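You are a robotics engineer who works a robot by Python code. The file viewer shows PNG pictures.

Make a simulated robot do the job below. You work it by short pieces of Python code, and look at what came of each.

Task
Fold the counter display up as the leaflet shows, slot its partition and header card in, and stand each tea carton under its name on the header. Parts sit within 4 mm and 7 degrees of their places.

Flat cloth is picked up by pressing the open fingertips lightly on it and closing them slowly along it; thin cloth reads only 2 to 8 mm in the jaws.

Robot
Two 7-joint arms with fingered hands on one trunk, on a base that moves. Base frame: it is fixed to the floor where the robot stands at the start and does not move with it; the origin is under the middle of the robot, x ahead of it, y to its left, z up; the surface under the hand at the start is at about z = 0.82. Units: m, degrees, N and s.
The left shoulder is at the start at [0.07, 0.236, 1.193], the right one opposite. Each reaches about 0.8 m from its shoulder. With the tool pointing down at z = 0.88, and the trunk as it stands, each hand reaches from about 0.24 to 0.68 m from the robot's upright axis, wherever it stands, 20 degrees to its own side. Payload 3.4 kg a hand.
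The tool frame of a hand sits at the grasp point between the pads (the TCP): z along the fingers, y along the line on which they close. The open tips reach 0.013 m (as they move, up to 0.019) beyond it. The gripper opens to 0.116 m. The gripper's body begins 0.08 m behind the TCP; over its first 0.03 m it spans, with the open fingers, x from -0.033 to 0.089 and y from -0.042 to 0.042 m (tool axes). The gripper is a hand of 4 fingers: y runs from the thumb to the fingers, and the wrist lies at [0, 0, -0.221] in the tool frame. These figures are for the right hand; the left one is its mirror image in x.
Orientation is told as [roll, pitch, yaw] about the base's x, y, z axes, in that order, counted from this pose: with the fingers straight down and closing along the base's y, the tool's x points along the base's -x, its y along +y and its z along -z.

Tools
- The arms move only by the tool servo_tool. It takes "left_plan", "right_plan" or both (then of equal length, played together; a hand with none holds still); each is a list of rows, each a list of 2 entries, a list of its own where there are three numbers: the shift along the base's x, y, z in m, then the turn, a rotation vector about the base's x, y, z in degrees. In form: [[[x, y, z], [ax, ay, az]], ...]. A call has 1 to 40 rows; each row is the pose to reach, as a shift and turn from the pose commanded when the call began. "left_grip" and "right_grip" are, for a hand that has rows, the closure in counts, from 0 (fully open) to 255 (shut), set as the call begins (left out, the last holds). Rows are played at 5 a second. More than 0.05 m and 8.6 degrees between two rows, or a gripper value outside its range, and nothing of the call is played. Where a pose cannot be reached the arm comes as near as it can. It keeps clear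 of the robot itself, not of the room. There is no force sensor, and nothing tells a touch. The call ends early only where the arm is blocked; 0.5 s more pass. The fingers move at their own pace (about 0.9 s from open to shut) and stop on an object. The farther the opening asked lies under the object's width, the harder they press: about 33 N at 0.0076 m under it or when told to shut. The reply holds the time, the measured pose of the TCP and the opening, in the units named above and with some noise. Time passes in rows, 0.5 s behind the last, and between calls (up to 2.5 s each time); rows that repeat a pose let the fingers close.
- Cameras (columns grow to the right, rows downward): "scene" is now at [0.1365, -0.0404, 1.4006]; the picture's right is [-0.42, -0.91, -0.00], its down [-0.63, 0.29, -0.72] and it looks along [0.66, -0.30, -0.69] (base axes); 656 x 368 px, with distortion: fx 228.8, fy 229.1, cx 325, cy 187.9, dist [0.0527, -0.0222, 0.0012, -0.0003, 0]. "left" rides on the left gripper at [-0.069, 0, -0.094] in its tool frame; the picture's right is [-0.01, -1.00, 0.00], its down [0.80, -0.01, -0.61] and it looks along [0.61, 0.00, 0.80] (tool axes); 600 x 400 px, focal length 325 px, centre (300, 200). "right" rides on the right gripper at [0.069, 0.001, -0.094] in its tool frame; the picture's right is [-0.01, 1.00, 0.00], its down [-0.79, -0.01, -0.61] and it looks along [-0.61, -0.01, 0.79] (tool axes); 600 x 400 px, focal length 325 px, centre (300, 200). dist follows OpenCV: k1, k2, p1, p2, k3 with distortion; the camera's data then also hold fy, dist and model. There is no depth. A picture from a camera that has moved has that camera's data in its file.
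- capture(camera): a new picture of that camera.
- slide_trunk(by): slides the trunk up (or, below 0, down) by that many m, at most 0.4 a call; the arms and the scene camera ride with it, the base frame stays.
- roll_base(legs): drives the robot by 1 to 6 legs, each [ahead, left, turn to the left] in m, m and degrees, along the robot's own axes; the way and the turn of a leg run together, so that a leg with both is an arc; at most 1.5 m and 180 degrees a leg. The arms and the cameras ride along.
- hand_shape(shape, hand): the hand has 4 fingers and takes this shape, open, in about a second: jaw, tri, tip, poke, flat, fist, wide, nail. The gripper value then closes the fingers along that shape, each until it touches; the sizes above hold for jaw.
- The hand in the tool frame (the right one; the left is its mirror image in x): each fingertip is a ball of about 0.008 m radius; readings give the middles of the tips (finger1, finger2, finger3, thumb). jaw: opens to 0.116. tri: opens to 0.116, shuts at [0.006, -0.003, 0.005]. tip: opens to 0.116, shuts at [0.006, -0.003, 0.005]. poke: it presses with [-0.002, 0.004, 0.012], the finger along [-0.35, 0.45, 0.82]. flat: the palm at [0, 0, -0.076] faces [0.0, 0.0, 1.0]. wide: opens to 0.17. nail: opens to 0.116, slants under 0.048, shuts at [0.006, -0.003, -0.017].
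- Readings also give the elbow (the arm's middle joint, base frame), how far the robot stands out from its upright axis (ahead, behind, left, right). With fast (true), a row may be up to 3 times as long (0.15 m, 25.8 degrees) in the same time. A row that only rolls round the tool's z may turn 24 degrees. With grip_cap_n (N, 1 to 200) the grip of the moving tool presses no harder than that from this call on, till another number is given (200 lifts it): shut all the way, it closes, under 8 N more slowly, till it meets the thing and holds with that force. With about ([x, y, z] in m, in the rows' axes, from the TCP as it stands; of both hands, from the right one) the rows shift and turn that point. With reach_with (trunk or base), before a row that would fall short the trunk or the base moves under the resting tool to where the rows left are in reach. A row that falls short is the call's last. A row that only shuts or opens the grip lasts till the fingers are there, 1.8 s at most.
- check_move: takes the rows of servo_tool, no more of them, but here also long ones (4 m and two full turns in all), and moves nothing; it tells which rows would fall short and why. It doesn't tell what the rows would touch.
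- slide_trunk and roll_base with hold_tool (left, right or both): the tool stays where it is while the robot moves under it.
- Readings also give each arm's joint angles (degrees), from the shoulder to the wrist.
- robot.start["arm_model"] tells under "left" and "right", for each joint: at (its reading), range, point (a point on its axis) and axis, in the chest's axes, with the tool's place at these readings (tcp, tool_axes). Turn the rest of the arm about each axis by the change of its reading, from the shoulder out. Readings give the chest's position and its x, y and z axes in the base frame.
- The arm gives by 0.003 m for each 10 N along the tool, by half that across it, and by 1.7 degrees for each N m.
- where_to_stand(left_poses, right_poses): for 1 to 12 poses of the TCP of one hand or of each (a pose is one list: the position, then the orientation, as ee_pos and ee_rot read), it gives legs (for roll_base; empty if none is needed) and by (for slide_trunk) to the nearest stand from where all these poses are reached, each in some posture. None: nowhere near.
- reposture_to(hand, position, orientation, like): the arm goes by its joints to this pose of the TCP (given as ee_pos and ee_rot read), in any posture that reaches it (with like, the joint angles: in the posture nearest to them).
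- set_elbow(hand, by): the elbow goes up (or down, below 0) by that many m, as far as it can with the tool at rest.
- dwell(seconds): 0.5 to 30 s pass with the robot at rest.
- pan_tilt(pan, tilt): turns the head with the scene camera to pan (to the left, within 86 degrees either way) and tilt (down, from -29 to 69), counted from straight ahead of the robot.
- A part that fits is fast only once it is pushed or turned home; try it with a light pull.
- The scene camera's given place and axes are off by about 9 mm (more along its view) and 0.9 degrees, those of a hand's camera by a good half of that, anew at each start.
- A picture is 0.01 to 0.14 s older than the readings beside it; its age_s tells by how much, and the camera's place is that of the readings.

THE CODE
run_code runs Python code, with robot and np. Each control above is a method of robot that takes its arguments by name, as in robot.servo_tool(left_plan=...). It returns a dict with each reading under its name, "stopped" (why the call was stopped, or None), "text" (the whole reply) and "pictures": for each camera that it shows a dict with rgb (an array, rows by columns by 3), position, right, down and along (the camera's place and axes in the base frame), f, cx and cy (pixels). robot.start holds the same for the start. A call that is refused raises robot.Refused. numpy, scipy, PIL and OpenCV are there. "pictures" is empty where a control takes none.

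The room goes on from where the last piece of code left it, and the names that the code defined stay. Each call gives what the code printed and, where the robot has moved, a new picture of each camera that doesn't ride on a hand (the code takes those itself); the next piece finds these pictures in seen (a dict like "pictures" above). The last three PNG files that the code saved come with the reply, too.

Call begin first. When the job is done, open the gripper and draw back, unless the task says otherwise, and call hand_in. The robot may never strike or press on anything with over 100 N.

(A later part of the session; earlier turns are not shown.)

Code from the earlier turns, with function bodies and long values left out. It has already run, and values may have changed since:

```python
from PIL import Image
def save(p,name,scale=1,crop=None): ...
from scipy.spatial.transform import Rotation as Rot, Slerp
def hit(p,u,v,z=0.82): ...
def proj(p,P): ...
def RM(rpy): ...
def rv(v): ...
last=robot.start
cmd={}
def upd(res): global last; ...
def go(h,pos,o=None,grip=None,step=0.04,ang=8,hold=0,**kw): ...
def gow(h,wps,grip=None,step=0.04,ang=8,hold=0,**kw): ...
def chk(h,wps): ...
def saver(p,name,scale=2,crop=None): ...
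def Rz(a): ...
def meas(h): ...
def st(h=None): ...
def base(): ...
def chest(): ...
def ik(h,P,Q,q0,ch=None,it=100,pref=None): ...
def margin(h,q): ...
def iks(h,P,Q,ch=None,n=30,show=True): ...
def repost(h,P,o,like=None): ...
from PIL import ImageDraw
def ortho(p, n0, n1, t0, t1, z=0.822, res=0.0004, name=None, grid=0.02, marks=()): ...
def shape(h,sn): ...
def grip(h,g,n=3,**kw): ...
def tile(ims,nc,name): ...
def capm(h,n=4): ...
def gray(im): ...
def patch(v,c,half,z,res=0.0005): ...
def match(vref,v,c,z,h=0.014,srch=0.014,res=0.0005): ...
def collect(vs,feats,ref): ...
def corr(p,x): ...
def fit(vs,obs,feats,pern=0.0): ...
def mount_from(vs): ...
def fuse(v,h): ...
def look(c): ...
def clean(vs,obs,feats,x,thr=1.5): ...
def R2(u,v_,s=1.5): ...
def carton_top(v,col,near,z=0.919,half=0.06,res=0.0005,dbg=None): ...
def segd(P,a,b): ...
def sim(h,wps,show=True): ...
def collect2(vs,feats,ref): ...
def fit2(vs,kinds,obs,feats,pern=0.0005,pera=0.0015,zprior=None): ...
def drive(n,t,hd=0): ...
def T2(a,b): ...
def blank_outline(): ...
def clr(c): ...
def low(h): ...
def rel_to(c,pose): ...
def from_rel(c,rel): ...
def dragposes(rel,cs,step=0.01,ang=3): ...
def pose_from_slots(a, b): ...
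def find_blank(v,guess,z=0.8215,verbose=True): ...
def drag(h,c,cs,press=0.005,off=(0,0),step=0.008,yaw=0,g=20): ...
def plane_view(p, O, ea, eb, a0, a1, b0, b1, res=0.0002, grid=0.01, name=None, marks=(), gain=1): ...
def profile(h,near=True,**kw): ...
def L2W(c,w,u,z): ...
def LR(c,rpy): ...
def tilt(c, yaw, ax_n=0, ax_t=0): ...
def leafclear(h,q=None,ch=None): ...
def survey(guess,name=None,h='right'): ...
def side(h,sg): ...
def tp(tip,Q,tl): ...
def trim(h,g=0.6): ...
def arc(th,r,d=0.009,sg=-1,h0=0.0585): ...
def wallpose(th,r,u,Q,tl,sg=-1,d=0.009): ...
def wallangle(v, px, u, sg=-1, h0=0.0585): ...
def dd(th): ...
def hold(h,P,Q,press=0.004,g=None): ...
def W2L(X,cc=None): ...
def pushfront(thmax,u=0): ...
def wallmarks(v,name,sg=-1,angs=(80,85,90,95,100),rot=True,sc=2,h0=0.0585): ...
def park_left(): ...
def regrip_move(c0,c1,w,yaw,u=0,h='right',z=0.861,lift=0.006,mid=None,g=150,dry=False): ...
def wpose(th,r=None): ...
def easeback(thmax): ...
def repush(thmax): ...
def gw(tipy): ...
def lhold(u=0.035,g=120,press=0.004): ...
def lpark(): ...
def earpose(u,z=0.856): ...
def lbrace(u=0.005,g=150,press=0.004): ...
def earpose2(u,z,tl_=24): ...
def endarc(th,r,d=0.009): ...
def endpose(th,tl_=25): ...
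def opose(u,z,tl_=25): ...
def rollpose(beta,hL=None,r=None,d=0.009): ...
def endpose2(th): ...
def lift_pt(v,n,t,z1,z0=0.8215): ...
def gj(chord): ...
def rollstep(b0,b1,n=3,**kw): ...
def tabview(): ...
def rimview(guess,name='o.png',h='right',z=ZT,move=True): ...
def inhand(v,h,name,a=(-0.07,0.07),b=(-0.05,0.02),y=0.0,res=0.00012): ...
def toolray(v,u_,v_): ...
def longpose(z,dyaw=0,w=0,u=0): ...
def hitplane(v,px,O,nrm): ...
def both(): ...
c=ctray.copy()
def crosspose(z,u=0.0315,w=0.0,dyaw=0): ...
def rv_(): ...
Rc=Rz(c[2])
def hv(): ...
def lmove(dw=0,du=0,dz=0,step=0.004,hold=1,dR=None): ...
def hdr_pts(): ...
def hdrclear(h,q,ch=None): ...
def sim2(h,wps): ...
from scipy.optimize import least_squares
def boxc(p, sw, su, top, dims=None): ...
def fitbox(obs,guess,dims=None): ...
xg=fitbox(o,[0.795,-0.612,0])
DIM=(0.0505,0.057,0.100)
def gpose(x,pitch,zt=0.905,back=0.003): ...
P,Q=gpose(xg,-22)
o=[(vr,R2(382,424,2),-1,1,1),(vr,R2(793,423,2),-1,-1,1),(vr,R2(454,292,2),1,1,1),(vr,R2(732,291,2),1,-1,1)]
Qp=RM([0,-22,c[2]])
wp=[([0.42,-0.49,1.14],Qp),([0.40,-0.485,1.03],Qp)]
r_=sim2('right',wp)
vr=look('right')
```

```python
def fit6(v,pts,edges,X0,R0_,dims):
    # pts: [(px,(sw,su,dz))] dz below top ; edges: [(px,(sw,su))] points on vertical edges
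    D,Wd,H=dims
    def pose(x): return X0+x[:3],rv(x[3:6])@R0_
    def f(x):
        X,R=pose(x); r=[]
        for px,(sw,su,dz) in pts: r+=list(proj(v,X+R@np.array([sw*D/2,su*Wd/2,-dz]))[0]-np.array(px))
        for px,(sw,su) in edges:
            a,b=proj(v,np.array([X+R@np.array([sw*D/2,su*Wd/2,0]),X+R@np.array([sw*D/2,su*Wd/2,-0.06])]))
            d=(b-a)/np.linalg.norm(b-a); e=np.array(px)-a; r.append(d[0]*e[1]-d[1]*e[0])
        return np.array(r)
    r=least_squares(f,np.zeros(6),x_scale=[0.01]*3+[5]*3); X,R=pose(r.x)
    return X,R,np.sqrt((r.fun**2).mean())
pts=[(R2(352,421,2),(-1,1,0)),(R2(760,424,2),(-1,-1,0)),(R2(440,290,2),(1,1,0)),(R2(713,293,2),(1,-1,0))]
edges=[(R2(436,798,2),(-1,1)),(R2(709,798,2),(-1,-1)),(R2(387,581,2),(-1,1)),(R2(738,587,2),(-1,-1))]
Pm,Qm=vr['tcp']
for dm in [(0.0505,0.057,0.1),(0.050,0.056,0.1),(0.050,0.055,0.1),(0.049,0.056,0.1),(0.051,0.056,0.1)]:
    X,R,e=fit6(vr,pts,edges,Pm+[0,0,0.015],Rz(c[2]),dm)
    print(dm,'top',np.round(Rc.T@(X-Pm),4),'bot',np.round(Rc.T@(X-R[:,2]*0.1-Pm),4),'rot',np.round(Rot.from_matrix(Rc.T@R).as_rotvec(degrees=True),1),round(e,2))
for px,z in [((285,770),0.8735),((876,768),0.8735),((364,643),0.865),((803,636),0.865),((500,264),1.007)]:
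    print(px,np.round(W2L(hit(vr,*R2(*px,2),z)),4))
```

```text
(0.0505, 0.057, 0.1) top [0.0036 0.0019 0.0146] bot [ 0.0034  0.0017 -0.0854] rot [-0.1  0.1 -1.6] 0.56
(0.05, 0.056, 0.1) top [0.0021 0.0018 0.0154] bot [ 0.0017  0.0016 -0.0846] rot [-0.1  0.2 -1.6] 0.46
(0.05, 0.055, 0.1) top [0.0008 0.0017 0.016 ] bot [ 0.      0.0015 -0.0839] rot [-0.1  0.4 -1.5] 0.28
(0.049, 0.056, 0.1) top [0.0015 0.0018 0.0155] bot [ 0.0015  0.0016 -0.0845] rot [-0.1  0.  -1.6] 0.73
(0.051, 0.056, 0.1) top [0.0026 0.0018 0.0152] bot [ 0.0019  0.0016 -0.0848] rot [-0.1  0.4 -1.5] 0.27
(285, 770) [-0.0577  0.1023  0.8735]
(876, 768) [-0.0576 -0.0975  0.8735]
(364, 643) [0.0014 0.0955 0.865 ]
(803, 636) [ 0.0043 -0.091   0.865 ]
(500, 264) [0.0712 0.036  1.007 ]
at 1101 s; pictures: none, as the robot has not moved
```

```python
X,R,e=fit6(vr,pts,edges,Pm+[0,0,0.015],Rz(c[2]),(0.0508,0.056,0.1))
INH={'right':(Qm.T@(X-R[:,2]*0.1-Pm),Qm.T@R)}   # bottom centre and axes in tool frame
def cpose(h,w,u,zb,Rd=None):
    b,Rt=INH[h]; Rd=Rz(c[2]) if Rd is None else Rd
    Q=Rd@Rt.T; return L2W(c,w,u,zb)-Q@b,Q
P,Q=cpose('right',0.024,0.0655,0.895)
wp=[(P+[-0.03,0,0.03],Q),(P,Q,0.015)]
r_=sim2('right',wp)
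gow('right',wp,hold=1)
wl=[([0.30,-0.20,1.12],[0,0,70]),([0.34,-0.27,1.0],[0,15,130]),([0.36,-0.29,0.94],[0,20,135])]
r_=sim2('left',wl); chk('left',wl)
```

```text
ok True margin 11 hdr {'fore': 0.158, 'upper': 0.257, 'hand': 0.038, 'cam': 0.116, 'fing': 0.002} leaf 0.076 q [ 85.  43. -85. 112.  66. -85. -20.]
ok True margin 6 hdr {'fore': 0.263, 'upper': 0.496, 'hand': 0.192, 'cam': 0.284, 'fing': 0.173} leaf 0.037 q [ 109.   28. -114.  130. -105.   58.  151.]
every row is in reach
left fingertips at the last pose, as now bent (base frame): [[0.231, -0.378, 0.931], [0.248, -0.41, 0.943], [0.288, -0.388, 0.944], [0.271, -0.357, 0.931]]
at 1103 s; pictures: scene
```

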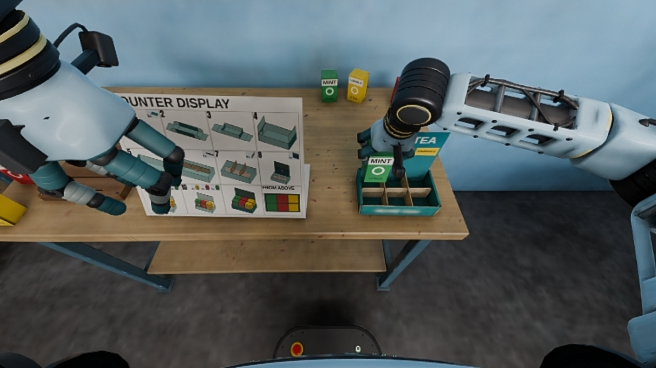

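```python
gow('left',wl,grip=0,hold=2)
vl=look('left');saver(vl,'l.png',2)
vr=look('right');saver(vr,'r.png',2);st()
```

```text
left [ 0.3603 -0.2901  0.9429] [  0.2  19.8 135. ] w 0.1158 err [ 0.3 -0.1  2.9] J [107.4, 29.7, -112.2, 130.9, -105.3, 59.1, 150.8] elb [0.315 0.05  1.253] t 1108.3
right [ 0.5077 -0.4244  0.9796] [  0.1 -22.4  -0.4] w 0.0513 err [-1.4 -0.3 -0.2] J [85.0, 43.0, -84.9, 113.5, 66.1, -85.4, -19.2] elb [ 0.29  -0.7    1.172] t 1108.3
at 1108 s; pictures: scene, l.png, r.png
```

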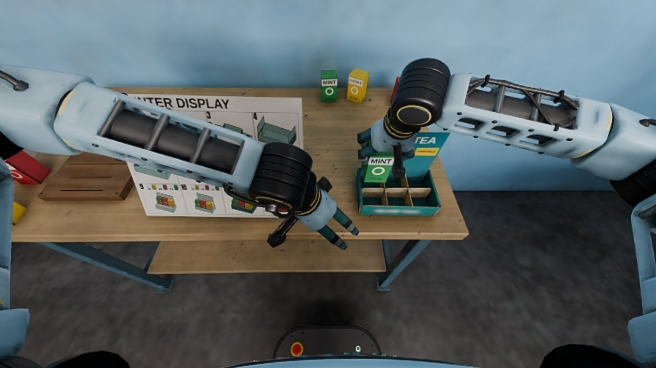

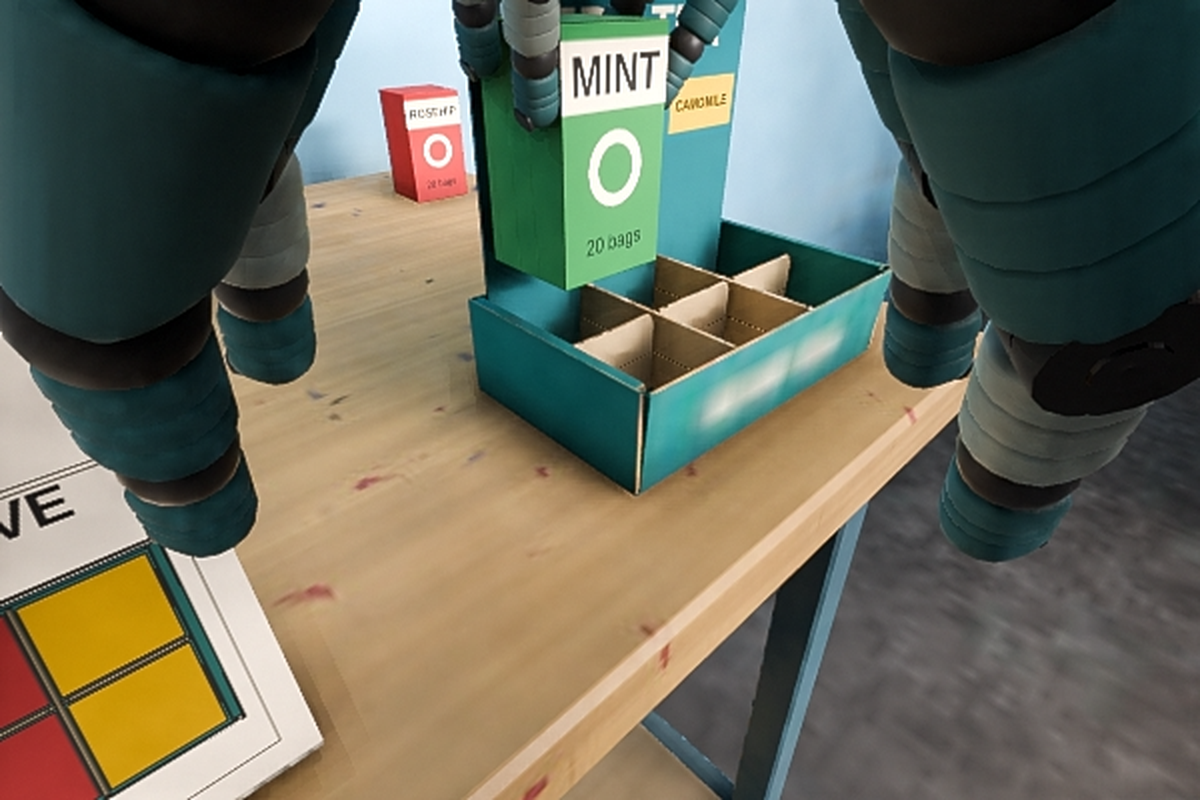

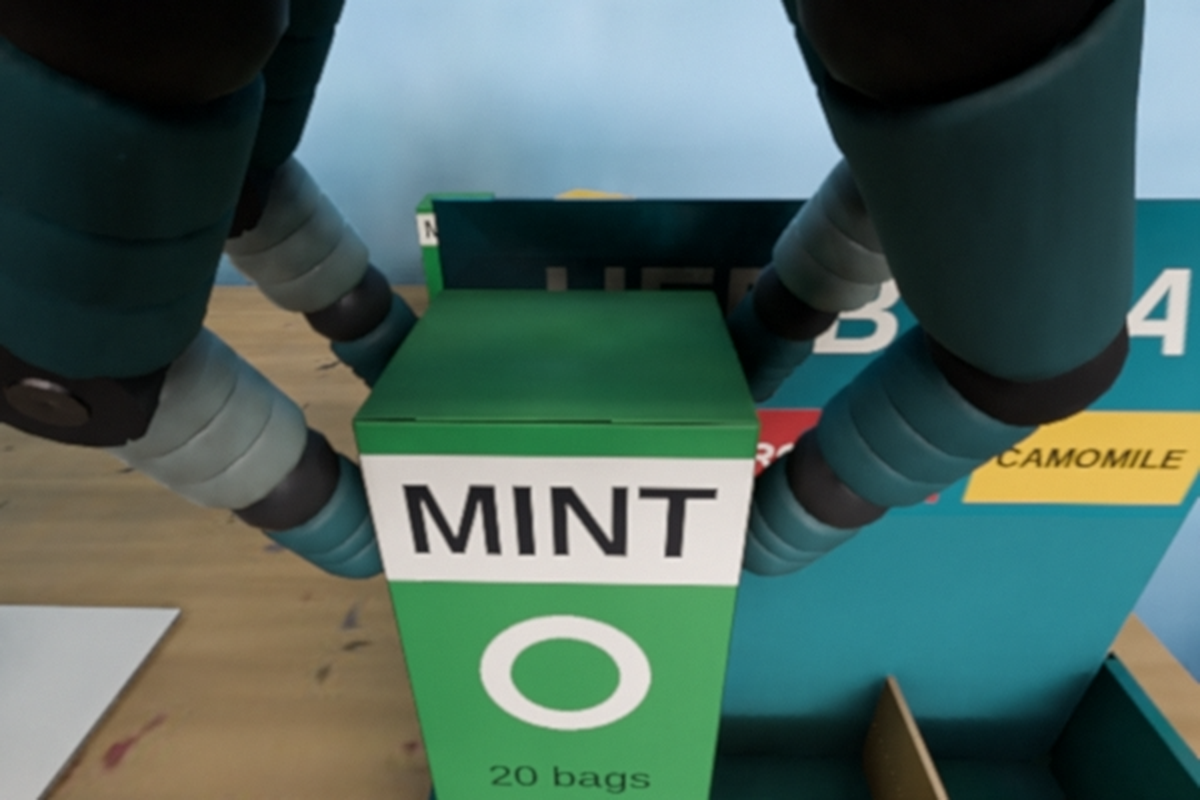

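```python
def overlay(v,name,segs,crop,scale=5):
    # crop in rotated-picture pixels (1x)
    im=Image.fromarray(v['rgb']).rotate(180).crop(crop); im=im.resize((im.width*scale,im.height*scale),Image.LANCZOS); d=ImageDraw.Draw(im)
    for a,b,col in segs:
        p=(np.array([600,400])-proj(v,np.array([a,b]))-np.array(crop[:2]))*scale
        d.line([tuple(p[0]),tuple(p[1])],fill=col,width=1)
    im.save(name)
def held(h):
    P,Q=meas(h); b,Rt=INH[h]; return P+Q@b,Q@Rt
def rect(X,R,D=0.0508,Wd=0.056,col=(255,0,255)):
    cs=[X+R@np.array([a*D/2,b*Wd/2,0]) for a,b in ((-1,1),(-1,-1),(1,-1),(1,1))]
    return [(cs[i],cs[(i+1)%4],col) for i in range(4)]
X,R=held('right'); print('held',np.round(W2L(X),4))
for px,z in [((567,289),X[2]),((655,260),X[2]),((495,259),X[2]),((655,313),0.865),((583,285),0.865),((729,281),0.865),((737,347),0.865),((657,255),0.865),((645,391),0.8735),((470,297),0.8735),((638,493),0.82),((479,388),0.82)]:
    print(px,np.round(W2L(hit(vl,*R2(*px,2),z)),4))
segs=rect(X,R)+rect(np.r_[X[:2],0.865],R,col=(255,255,0))
overlay(vl,'o.png',segs,(220,100,400,220),6)
```

```text
held [0.0226 0.0652 0.8948]
(567, 289) [-0.0011  0.0896  0.8948]
(655, 260) [-0.0024  0.0351  0.8948]
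(495, 259) [0.0501 0.0915 0.8948]
(655, 313) [-0.0006  0.0309  0.865 ]
(583, 285) [0.0517 0.0337 0.865 ]
(729, 281) [ 0.0005 -0.0318  0.865 ]
(737, 347) [-0.0517  0.0299  0.865 ]
(657, 255) [ 0.0569 -0.0325  0.865 ]
(645, 391) [-0.0592  0.0999  0.8735]
(470, 297) [0.0628 0.0999 0.8735]
(638, 493) [-0.0572  0.0989  0.82  ]
(479, 388) [0.0628 0.1005 0.82  ]
at 1108 s; pictures: o.png
```

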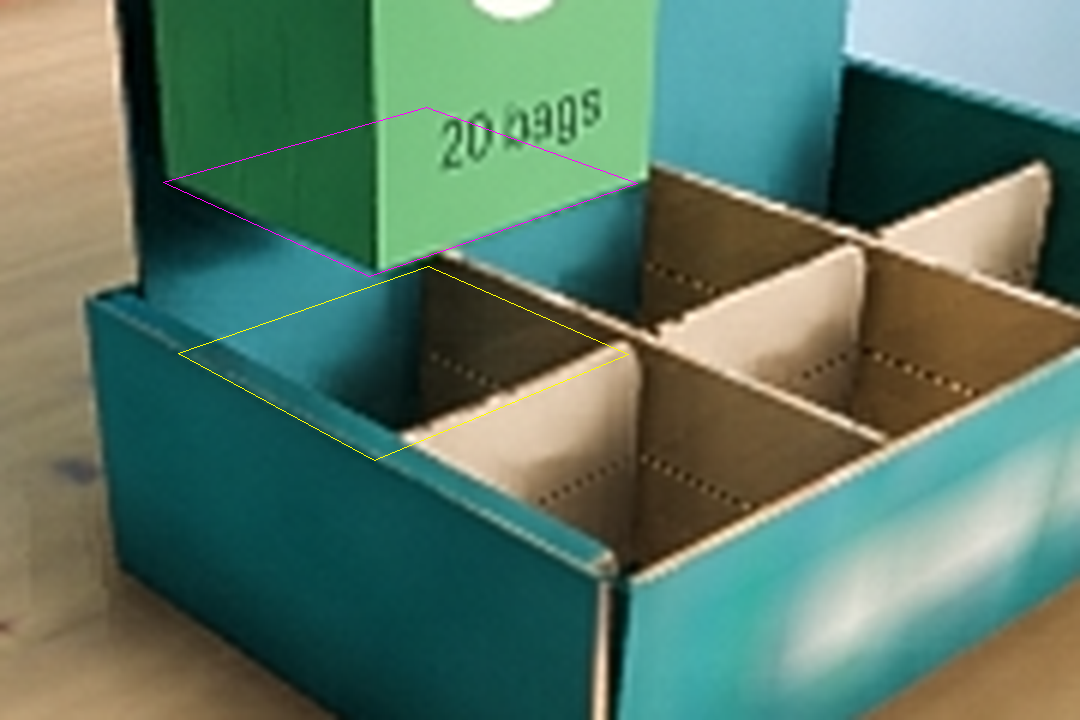

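```python
def hmove(h,dw=0,du=0,dz=0,step=0.006,hold=1,dR=None):
    p,Q=cmd[h]; go(h,p+Rz(c[2])@np.array([dw,du,dz]),Q if dR is None else dR@Q,step=step,hold=hold)
    return (meas(h)[0]-cmd[h][0])*1000
print(hmove('right',dw=0.0038,du=0.0003,dz=-0.019))
vl=look('left');saver(vl,'l.png',6,crop=(200,180,380,300))
X,R=held('right'); print('held',np.round(W2L(X),4))
```

```text
[-1.3807  0.582   0.4439]
held [0.0264 0.0664 0.8764]
at 1110 s; pictures: scene, l.png
```

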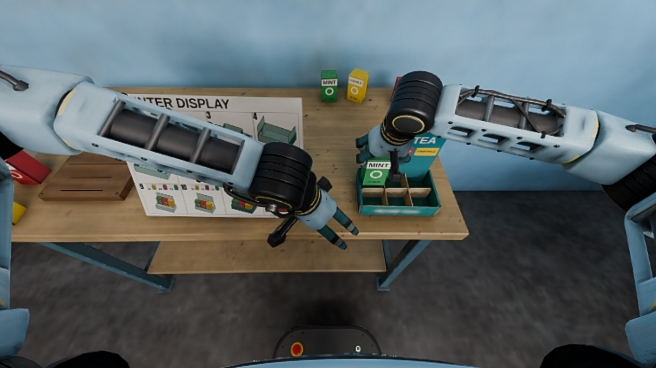

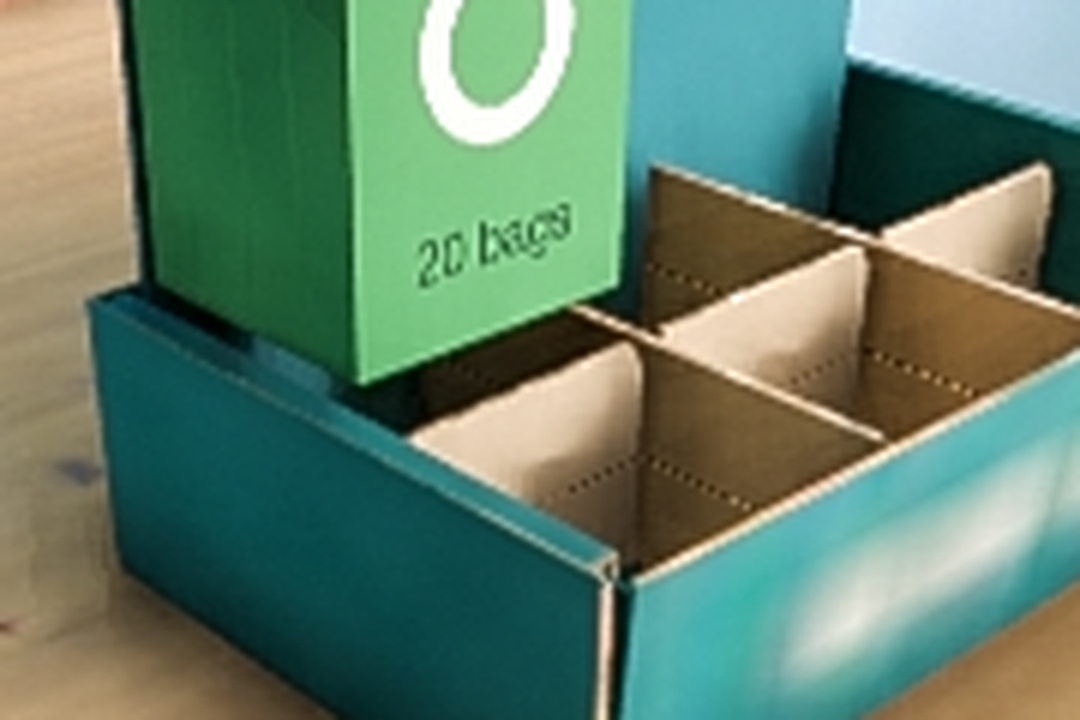

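```python
for k in range(4):
    e=hmove('right',dz=-0.004); print(np.round(e,1))
    if e[2]>2.5: break
vl=look('left');saver(vl,'l.png',6,crop=(200,180,380,300))
X,R=held('right'); print('held',np.round(W2L(X),4))
```

```text
[-1.8 -1.2 -0.2]
[-1.1  0.4 -0.2]
[-0.8  1.  -1.3]
[-1.7  1.1 -0.5]
held [0.0261 0.067  0.8595]
at 1114 s; pictures: scene, l.png
```

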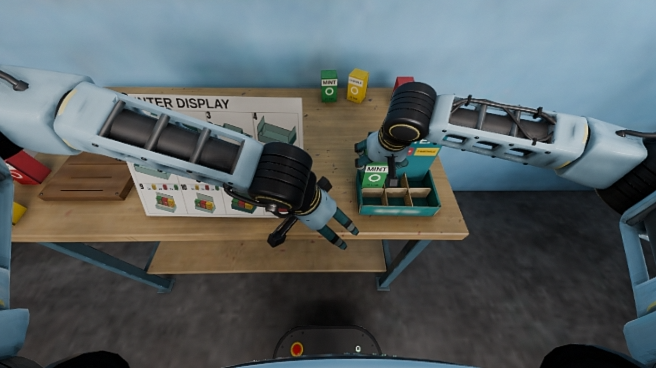

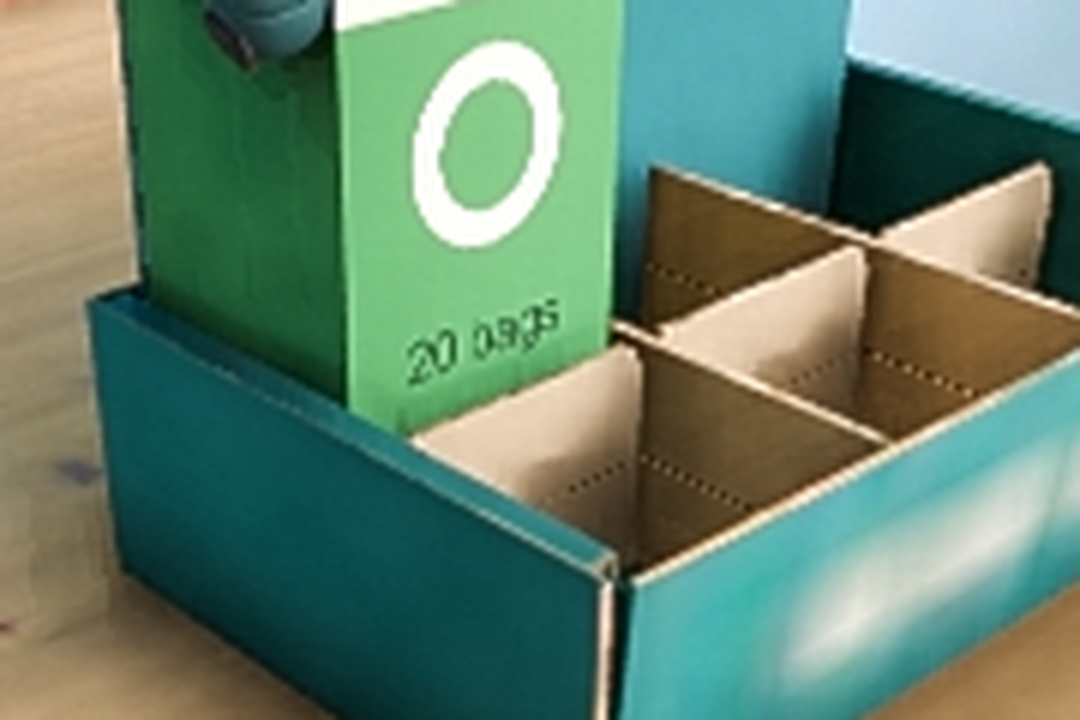

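```python
e=hmove('right',du=-0.001,dz=-0.016); print(np.round(e,1))
e=hmove('right',dz=-0.016); print(np.round(e,1))
for k in range(3):
    e=hmove('right',dz=-0.0025); print(np.round(e,1),np.round(W2L(held('right')[0]),4))
    if e[2]>2.0: break
vl=look('left');saver(vl,'l.png',3,crop=(150,130,450,400))
grip('right',85,n=4); st()
hmove('right',dw=-0.012,dz=0.05,step=0.012)
vl=look('left');saver(vl,'l2.png',3,crop=(150,130,450,400))
```

```text
[0.3 1.4 0.6]
[-0.1  1.5  1.2]
[-0.7  1.9 -0.8] [0.027  0.0668 0.8247]
[-0.2  2.4  1.2] [0.0275 0.0673 0.8242]
[-0.4  1.6  2. ] [0.0273 0.0664 0.8225]
left [ 0.3603 -0.2902  0.9427] [  0.2  19.8 135. ] w 0.1158 err [ 0.3 -0.2  2.7] J [107.4, 29.7, -112.2, 130.8, -105.3, 59.1, 150.9] elb [0.315 0.05  1.253] t 1119.3
right [ 0.5131 -0.4232  0.9053] [  0.1 -22.4  -0.4] w 0.0772 err [0.3 1.8 0. ] J [77.4, 41.7, -89.5, 110.1, 57.0, -78.1, -18.0] elb [ 0.286 -0.693  1.14 ] t 1119.3
at 1121 s; pictures: scene, l.png, l2.png
```

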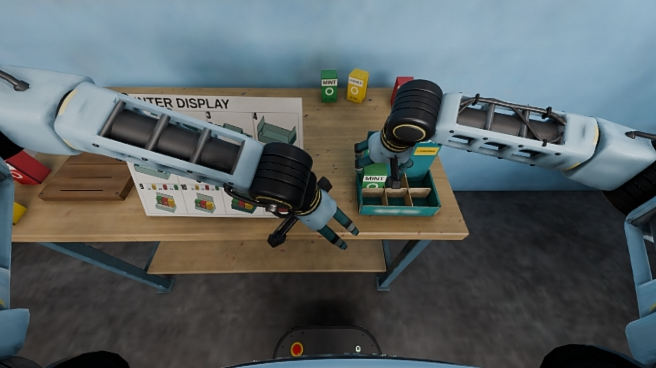

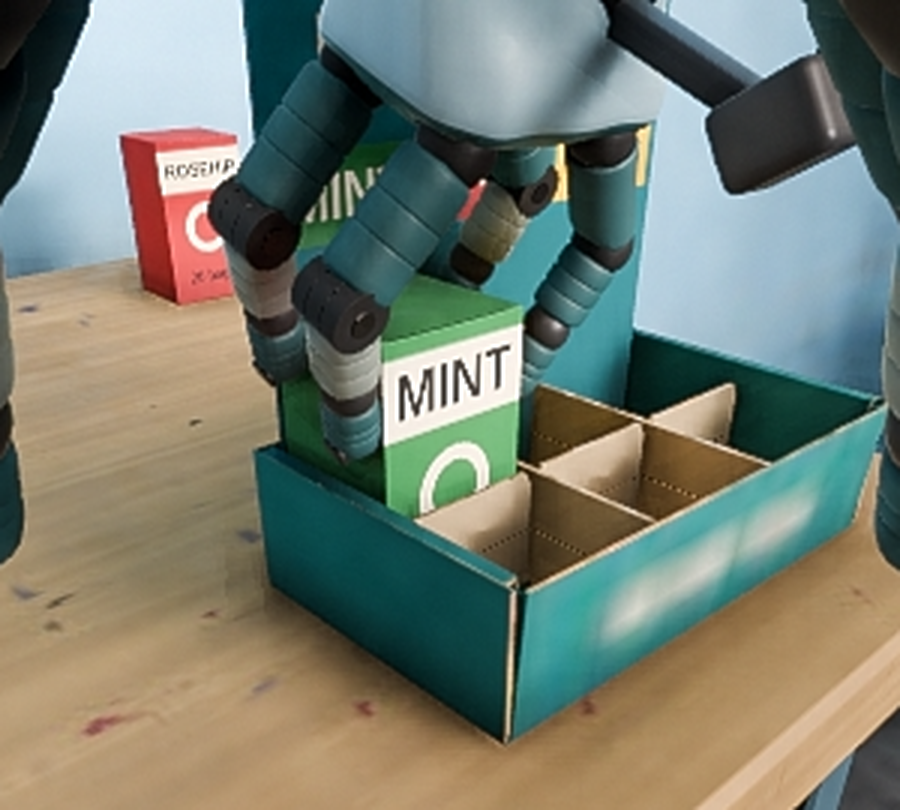

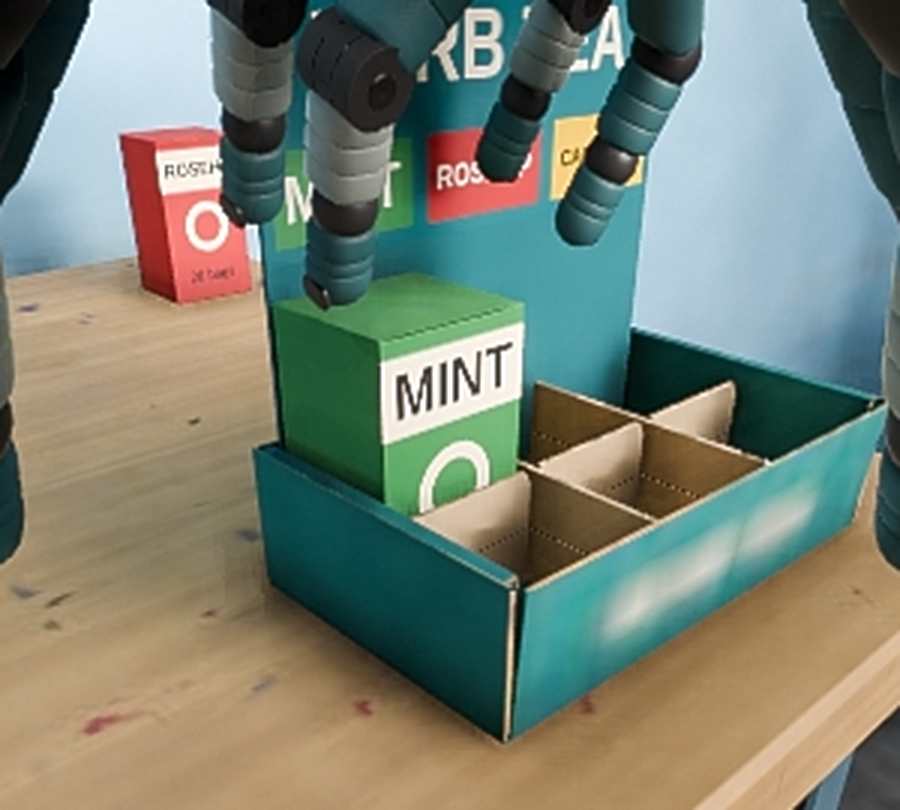

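```python
def lback():
    b=base()[0]; d=np.array([b[0]-0.0,b[1]+0.298,0])
    gow('left',[(np.array([0.34,-0.27,1.0])+d,[0,15,130]),(np.array([0.30,-0.20,1.12])+d,[0,0,70]),(np.array([0.29,-0.09,1.16])+d,[0,0,0])])
lback()
gow('right',[([0.45,-0.45,1.04],None),([0.40,-0.50,1.14],[0,-10,0])])
drive(-0.02,0.45)
upd(robot.pan_tilt(pan=50,tilt=50)); v=look('scene'); save(v,'s.png',2)
upd(robot.pan_tilt(pan=0,tilt=55)); st()
```

```text
base (array([-0.0208,  0.466 ]), 1.0999999999999996, 1.1904)
left [0.26   0.6794 1.161 ] [-0.2 -0.1  1.2] w 0.1158 err [ 0.6 -4.9  1.7] J [114.2, 64.7, -71.2, 132.1, -53.0, 110.9, -13.4] elb [0.166 0.942 1.258] t 1135.6
right [0.3792 0.2735 1.1409] [-0.  -9.9  1.2] w 0.0772 err [-0.2 -3.8  0.1] J [101.4, 56.9, -68.9, 120.8, 102.5, -108.6, -24.2] elb [0.222 0.021 1.236] t 1135.6
at 1136 s; pictures: scene, s.png
```

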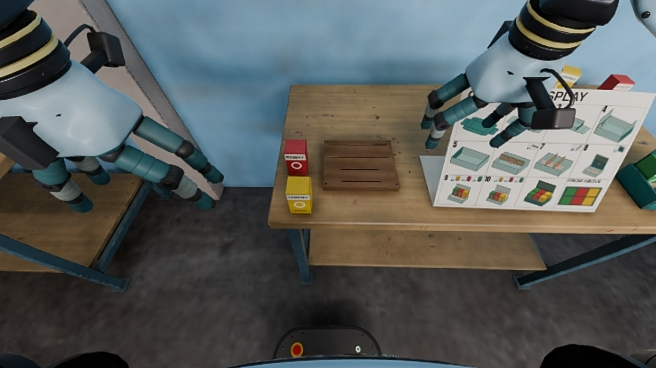

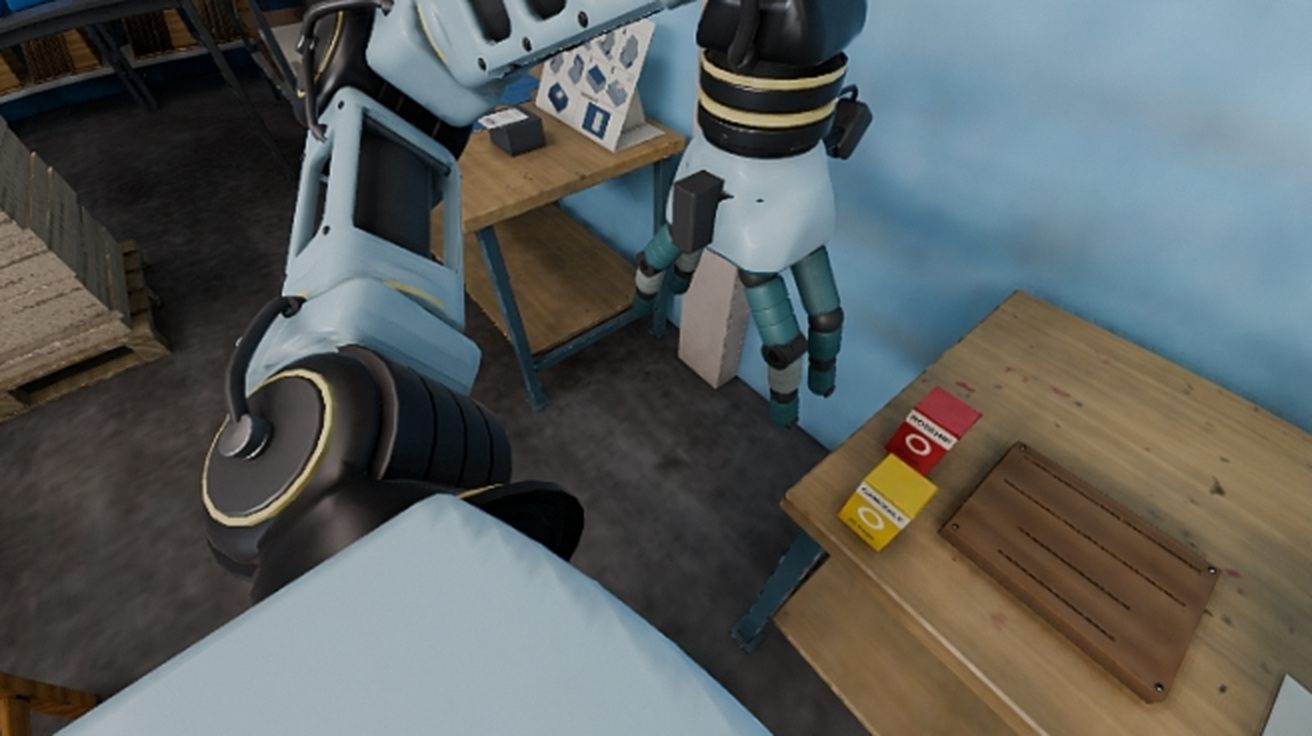

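```python
print(hit(v,540/2,405/2,0),hit(v,165/2,355/2,0))
drive(-0.06,0.70)
wp=[([0.36,0.545,1.0],[0,-15,0])]
r_=sim2('right',wp); assert r_[0]
gow('right',wp,grip=0,hold=2)
vr=look('right');saver(vr,'r.png',2);st()
```

```text
[0.4052 1.5869 0.    ] [-0.6166  2.746   0.    ]
base (array([-0.06  ,  0.7007]), 0.1999999999999993, 1.1903)
ok True margin 11 hdr {'fore': 0.709, 'upper': 0.704, 'hand': 0.899, 'cam': 0.938, 'fing': 0.858} leaf 0.301 q [ 87.  54. -82. 128.  77. -91. -16.]
left [0.222  0.908  1.1607] [-0.3  0.   0.4] w 0.1158 err [-0.2  1.2  0. ] J [114.6, 64.4, -71.0, 131.6, -52.6, 111.3, -13.4] elb [0.129 1.168 1.258] t 1140.4
right [0.3603 0.5436 1.0006] [  0.2 -14.9   0.1] w 0.1161 err [ 0.3 -1.4  0.6] J [88.0, 54.0, -82.4, 128.5, 78.4, -91.2, -16.3] elb [0.192 0.26  1.184] t 1140.4
at 1140 s; pictures: scene, r.png
```

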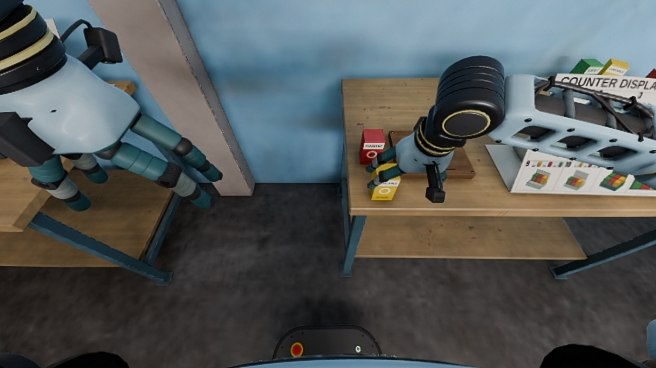

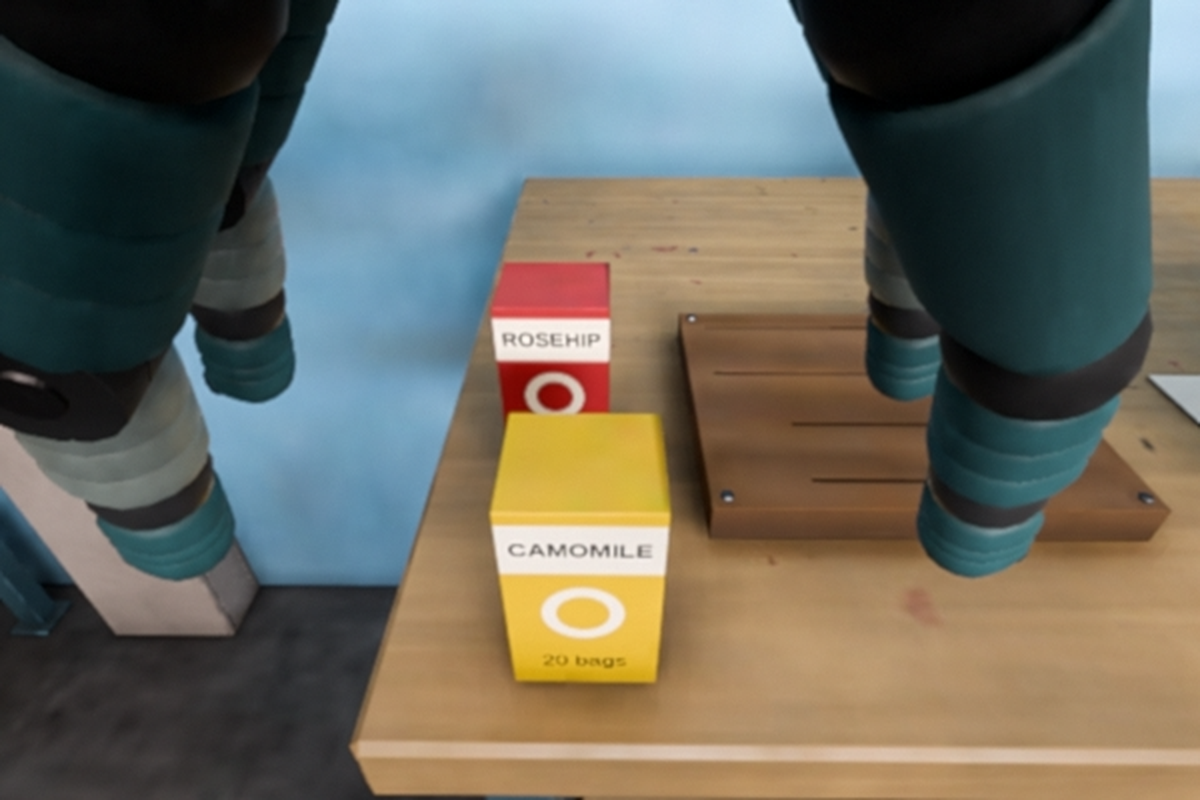

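```python
DIM=(0.0508,0.056,0.100)
o=[(vr,R2(490,513,2),-1,1,1),(vr,R2(671,514,2),-1,-1,1),(vr,R2(510,412,2),1,1,1),(vr,R2(659,414,2),1,-1,1),(vr,R2(515,681,2),-1,1,0),(vr,R2(657,682,2),-1,-1,0)]
fitbox(o,[0.44,0.545,0]); xy=fitbox(o,[0.44,0.545,0],DIM)
o=[(vr,R2(490,310,2),-1,1,1),(vr,R2(610,310,2),-1,-1,1),(vr,R2(504,263,2),1,1,1),(vr,R2(610,263,2),1,-1,1)]
xr2=fitbox(o,[0.57,0.565,0],DIM)
P,Q=gpose(xy,-16,zt=0.905,back=0.003)
wp=[(P-Q[:,2]*0.05+[0,0,0.01],Q),(P,Q,0.015)]
r_=sim2('right',wp); assert r_[0]
gow('right',wp,grip=55,hold=2)
vr=look('right');saver(vr,'r.png',2);st()
```

```text
[ 0.4393  0.5462 -0.6979  0.0518  0.0576  0.0998] rms 0.34
[ 0.4388  0.5461 -0.6787] rms 0.87
[ 0.57    0.5635 -0.7313] rms 0.54
ok True margin 22 hdr {'fore': 0.711, 'upper': 0.706, 'hand': 0.9, 'cam': 0.934, 'fing': 0.873} leaf 0.268 q [ 79.  46. -90. 109.  66. -78. -23.]
left [0.222  0.908  1.1607] [-0.3  0.   0.4] w 0.1158 err [-0.2  1.2  0. ] J [114.6, 64.4, -71.0, 131.7, -52.6, 111.3, -13.3] elb [0.129 1.168 1.258] t 1142.2
right [0.4343 0.5471 0.9037] [ -0.1 -16.   -0.6] w 0.0888 err [-1.4  0.9 -1.3] J [78.1, 46.3, -88.6, 110.2, 65.0, -79.5, -23.2] elb [0.214 0.292 1.146] t 1142.2
at 1142 s; pictures: scene, r.png
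```

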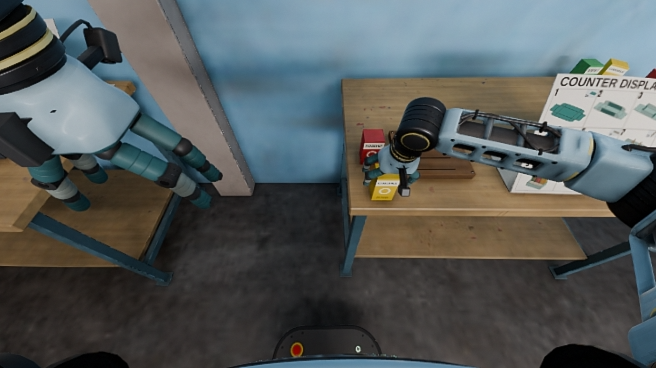

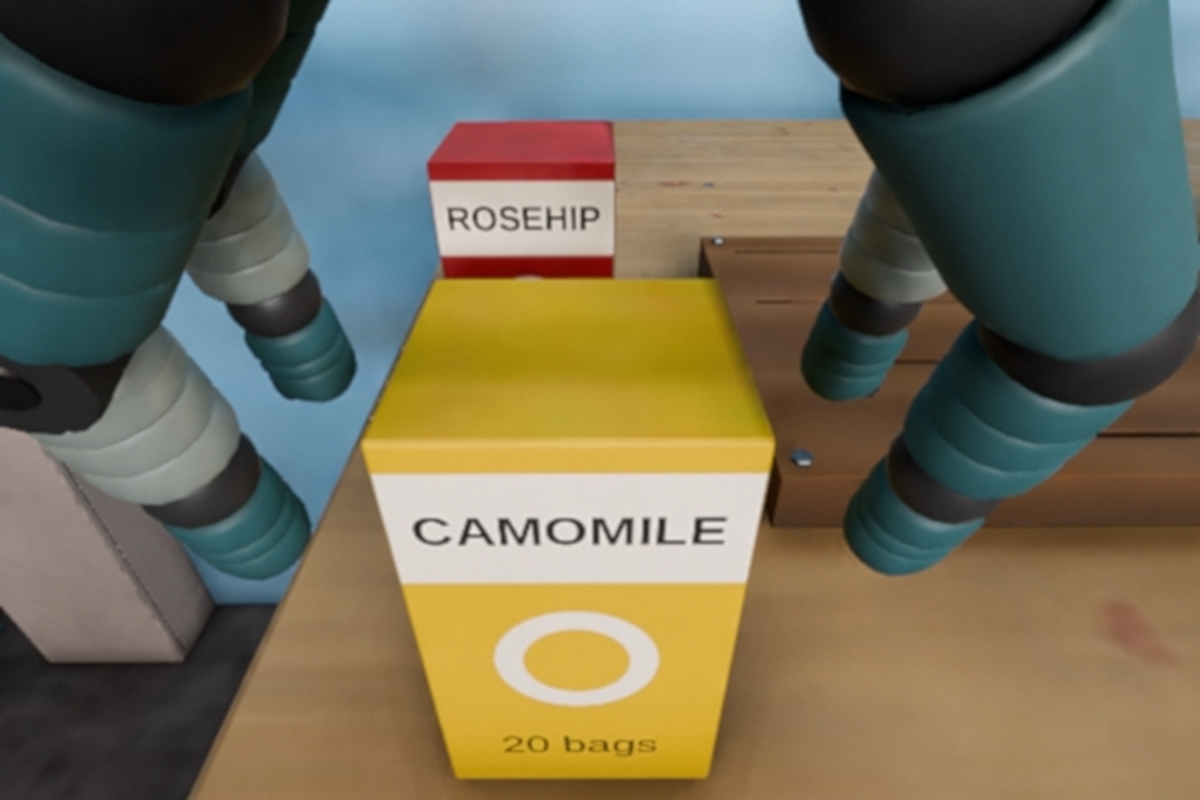

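```python
o=[(vr,R2(361,440,2),-1,1,1),(vr,R2(776,438,2),-1,-1,1),(vr,R2(435,279,2),1,1,1),(vr,R2(716,279,2),1,-1,1),(vr,R2(455,778,2),-1,1,0),(vr,R2(708,778,2),-1,-1,0)]
fitbox(o,xy[:3])
grip('right',255,n=6,grip_cap_n=8); print(last['right_grip_width'])
go('right',cmd['right'][0]+[0,0,0.04],step=0.012,hold=1)
assert last['right_grip_width']>0.045
go('right',[0.34,0.52,1.14],step=0.03)
drive(-0.06,-0.29)
drive(0.0,-0.30)
Qp=RM([0,-16,c[2]])
wp=[([0.42,-0.52,1.10],Qp),([0.45,-0.55,1.01],Qp)]
r_=sim2('right',wp); assert r_[0] and r_[1]>0.03
gow('right',wp,step=0.03,hold=2)
vr=look('right');saver(vr,'r.png',2);st()
```

```text
[ 0.4373  0.5476 -0.5235  0.0504  0.0568  0.0994] rms 0.6
0.0513
base (array([-0.0524, -0.3015]), 0.8999999999999986, 1.1883)
base (array([-0.002 , -0.3017]), -0.3000000000000007, 1.1893)
ok True margin 11 hdr {'fore': 0.207, 'upper': 0.357, 'hand': 0.094, 'cam': 0.174, 'fing': 0.057} leaf 0.209 q [ 85.  68. -78. 124.  79. -88. -33.]
left [ 0.2833 -0.0951  1.1603] [-0.2  0.  -0. ] w 0.1158 err [-0.3  1.3 -0.2] J [114.3, 64.6, -71.1, 132.0, -52.9, 111.0, -13.4] elb [0.193 0.172 1.256] t 1157.9
right [ 0.4484 -0.5494  1.0104] [  0.1 -16.1  -2.1] w 0.0512 err [-1.6  0.6  0.4] J [83.7, 67.8, -76.6, 124.5, 78.6, -88.9, -32.3] elb [ 0.191 -0.782  1.182] t 1157.9
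at 1158 s; pictures: scene, r.png
```

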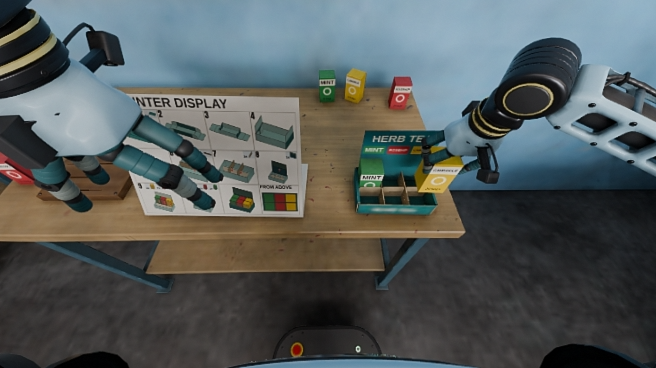

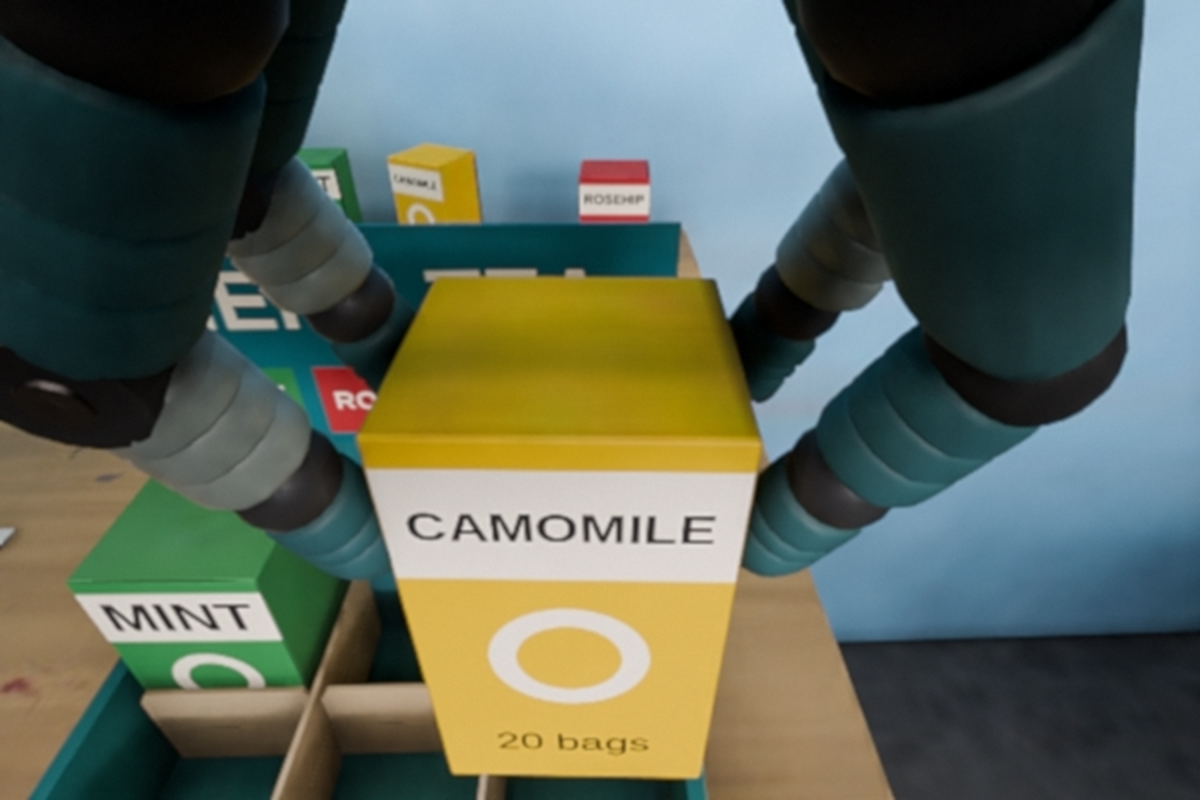

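```python
DIM=(0.0505,0.0565,0.0995)
def inh(h,v,px,s=2,yaw=None):
    # px: top FL,FR,RL,RR, bottom FL,FR (rotated picture)
    keys=[(-1,1,0),(-1,-1,0),(1,1,0),(1,-1,0),(-1,1,DIM[2]),(-1,-1,DIM[2])]
    pts=[(R2(*p,s),k) for p,k in zip(px,keys)]
    Pm,Qm=v['tcp']; Rc=Rz(c[2])
    X,R,e=fit6(v,pts,[],Pm+[0,0,0.015],Rc,DIM)
    print('top',np.round(Rc.T@(X-Pm),4),'bot',np.round(Rc.T@(X-R[:,2]*DIM[2]-Pm),4),'rot',np.round(Rot.from_matrix(Rc.T@R).as_rotvec(degrees=True),1),round(e,2))
    INH[h]=(Qm.T@(X-R[:,2]*DIM[2]-Pm),Qm.T@R)
inh('right',vr,[(357,435),(763,437),(437,277),(715,279),(451,774),(701,778)])
for px,z in [((316,685),0.865),((143,692),0.865),((67,582),0.921),((257,581),0.921)]:
    print(px,np.round(W2L(hit(vr,*R2(*px,2),z)),4))
P,Q=cpose('right',0.024,-0.0615,0.895)
wp=[(P+[-0.02,0,0.02],Q),(P,Q,0.015)]
r_=sim2('right',wp)
gow('right',wp,hold=1)
wl=[([0.30,-0.20,1.12],[0,0,70]),([0.33,-0.30,1.0],[0,15,135]),([0.355,-0.40,0.95],[0,20,145])]
r_=sim2('left',wl); r=chk('left',wl)
if r_[0] and 'every row' in r['text']:
    gow('left',wl,grip=0,hold=2)
vl=look('left');saver(vl,'l.png',2);st()
```

```text
top [0.0039 0.0011 0.014 ] bot [ 0.0034  0.0015 -0.0855] rot [ 0.2  0.3 -1.2] 0.37
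(316, 685) [0.0017 0.0333 0.865 ]
(143, 692) [-0.0004  0.0933  0.865 ]
(67, 582) [0.0027 0.0948 0.921 ]
(257, 581) [0.0025 0.0369 0.921 ]
ok True margin 28 hdr {'fore': 0.154, 'upper': 0.337, 'hand': 0.035, 'cam': 0.114, 'fing': 0.006} leaf 0.203 q [ 81.  61. -79. 111.  74. -84. -39.]
ok True margin 5 hdr {'fore': 0.24, 'upper': 0.405, 'hand': 0.167, 'cam': 0.251, 'fing': 0.131} leaf 0.085 q [ 110.    4. -109.  112.  -99.   61.  167.]
every row is in reach
left fingertips at the last pose, as now bent (base frame): [[0.161, -0.513, 0.939], [0.183, -0.541, 0.951], [0.286, -0.46, 0.952], [0.265, -0.433, 0.939]]
left [ 0.355  -0.3996  0.9492] [  0.1  19.7 144.9] w 0.1158 err [ 0.   0.4 -0.8] J [108.7, 4.5, -108.2, 113.3, -99.4, 61.9, 167.6] elb [ 0.329 -0.069  1.268] t 1164.6
right [ 0.5026 -0.5516  0.981 ] [  0.3 -16.5  -1.2] w 0.0512 err [-0.5 -1.2  0.5] J [83.4, 61.2, -81.2, 112.3, 75.2, -83.5, -38.0] elb [ 0.221 -0.765  1.177] t 1164.6
at 1165 s; pictures: scene, l.png
```

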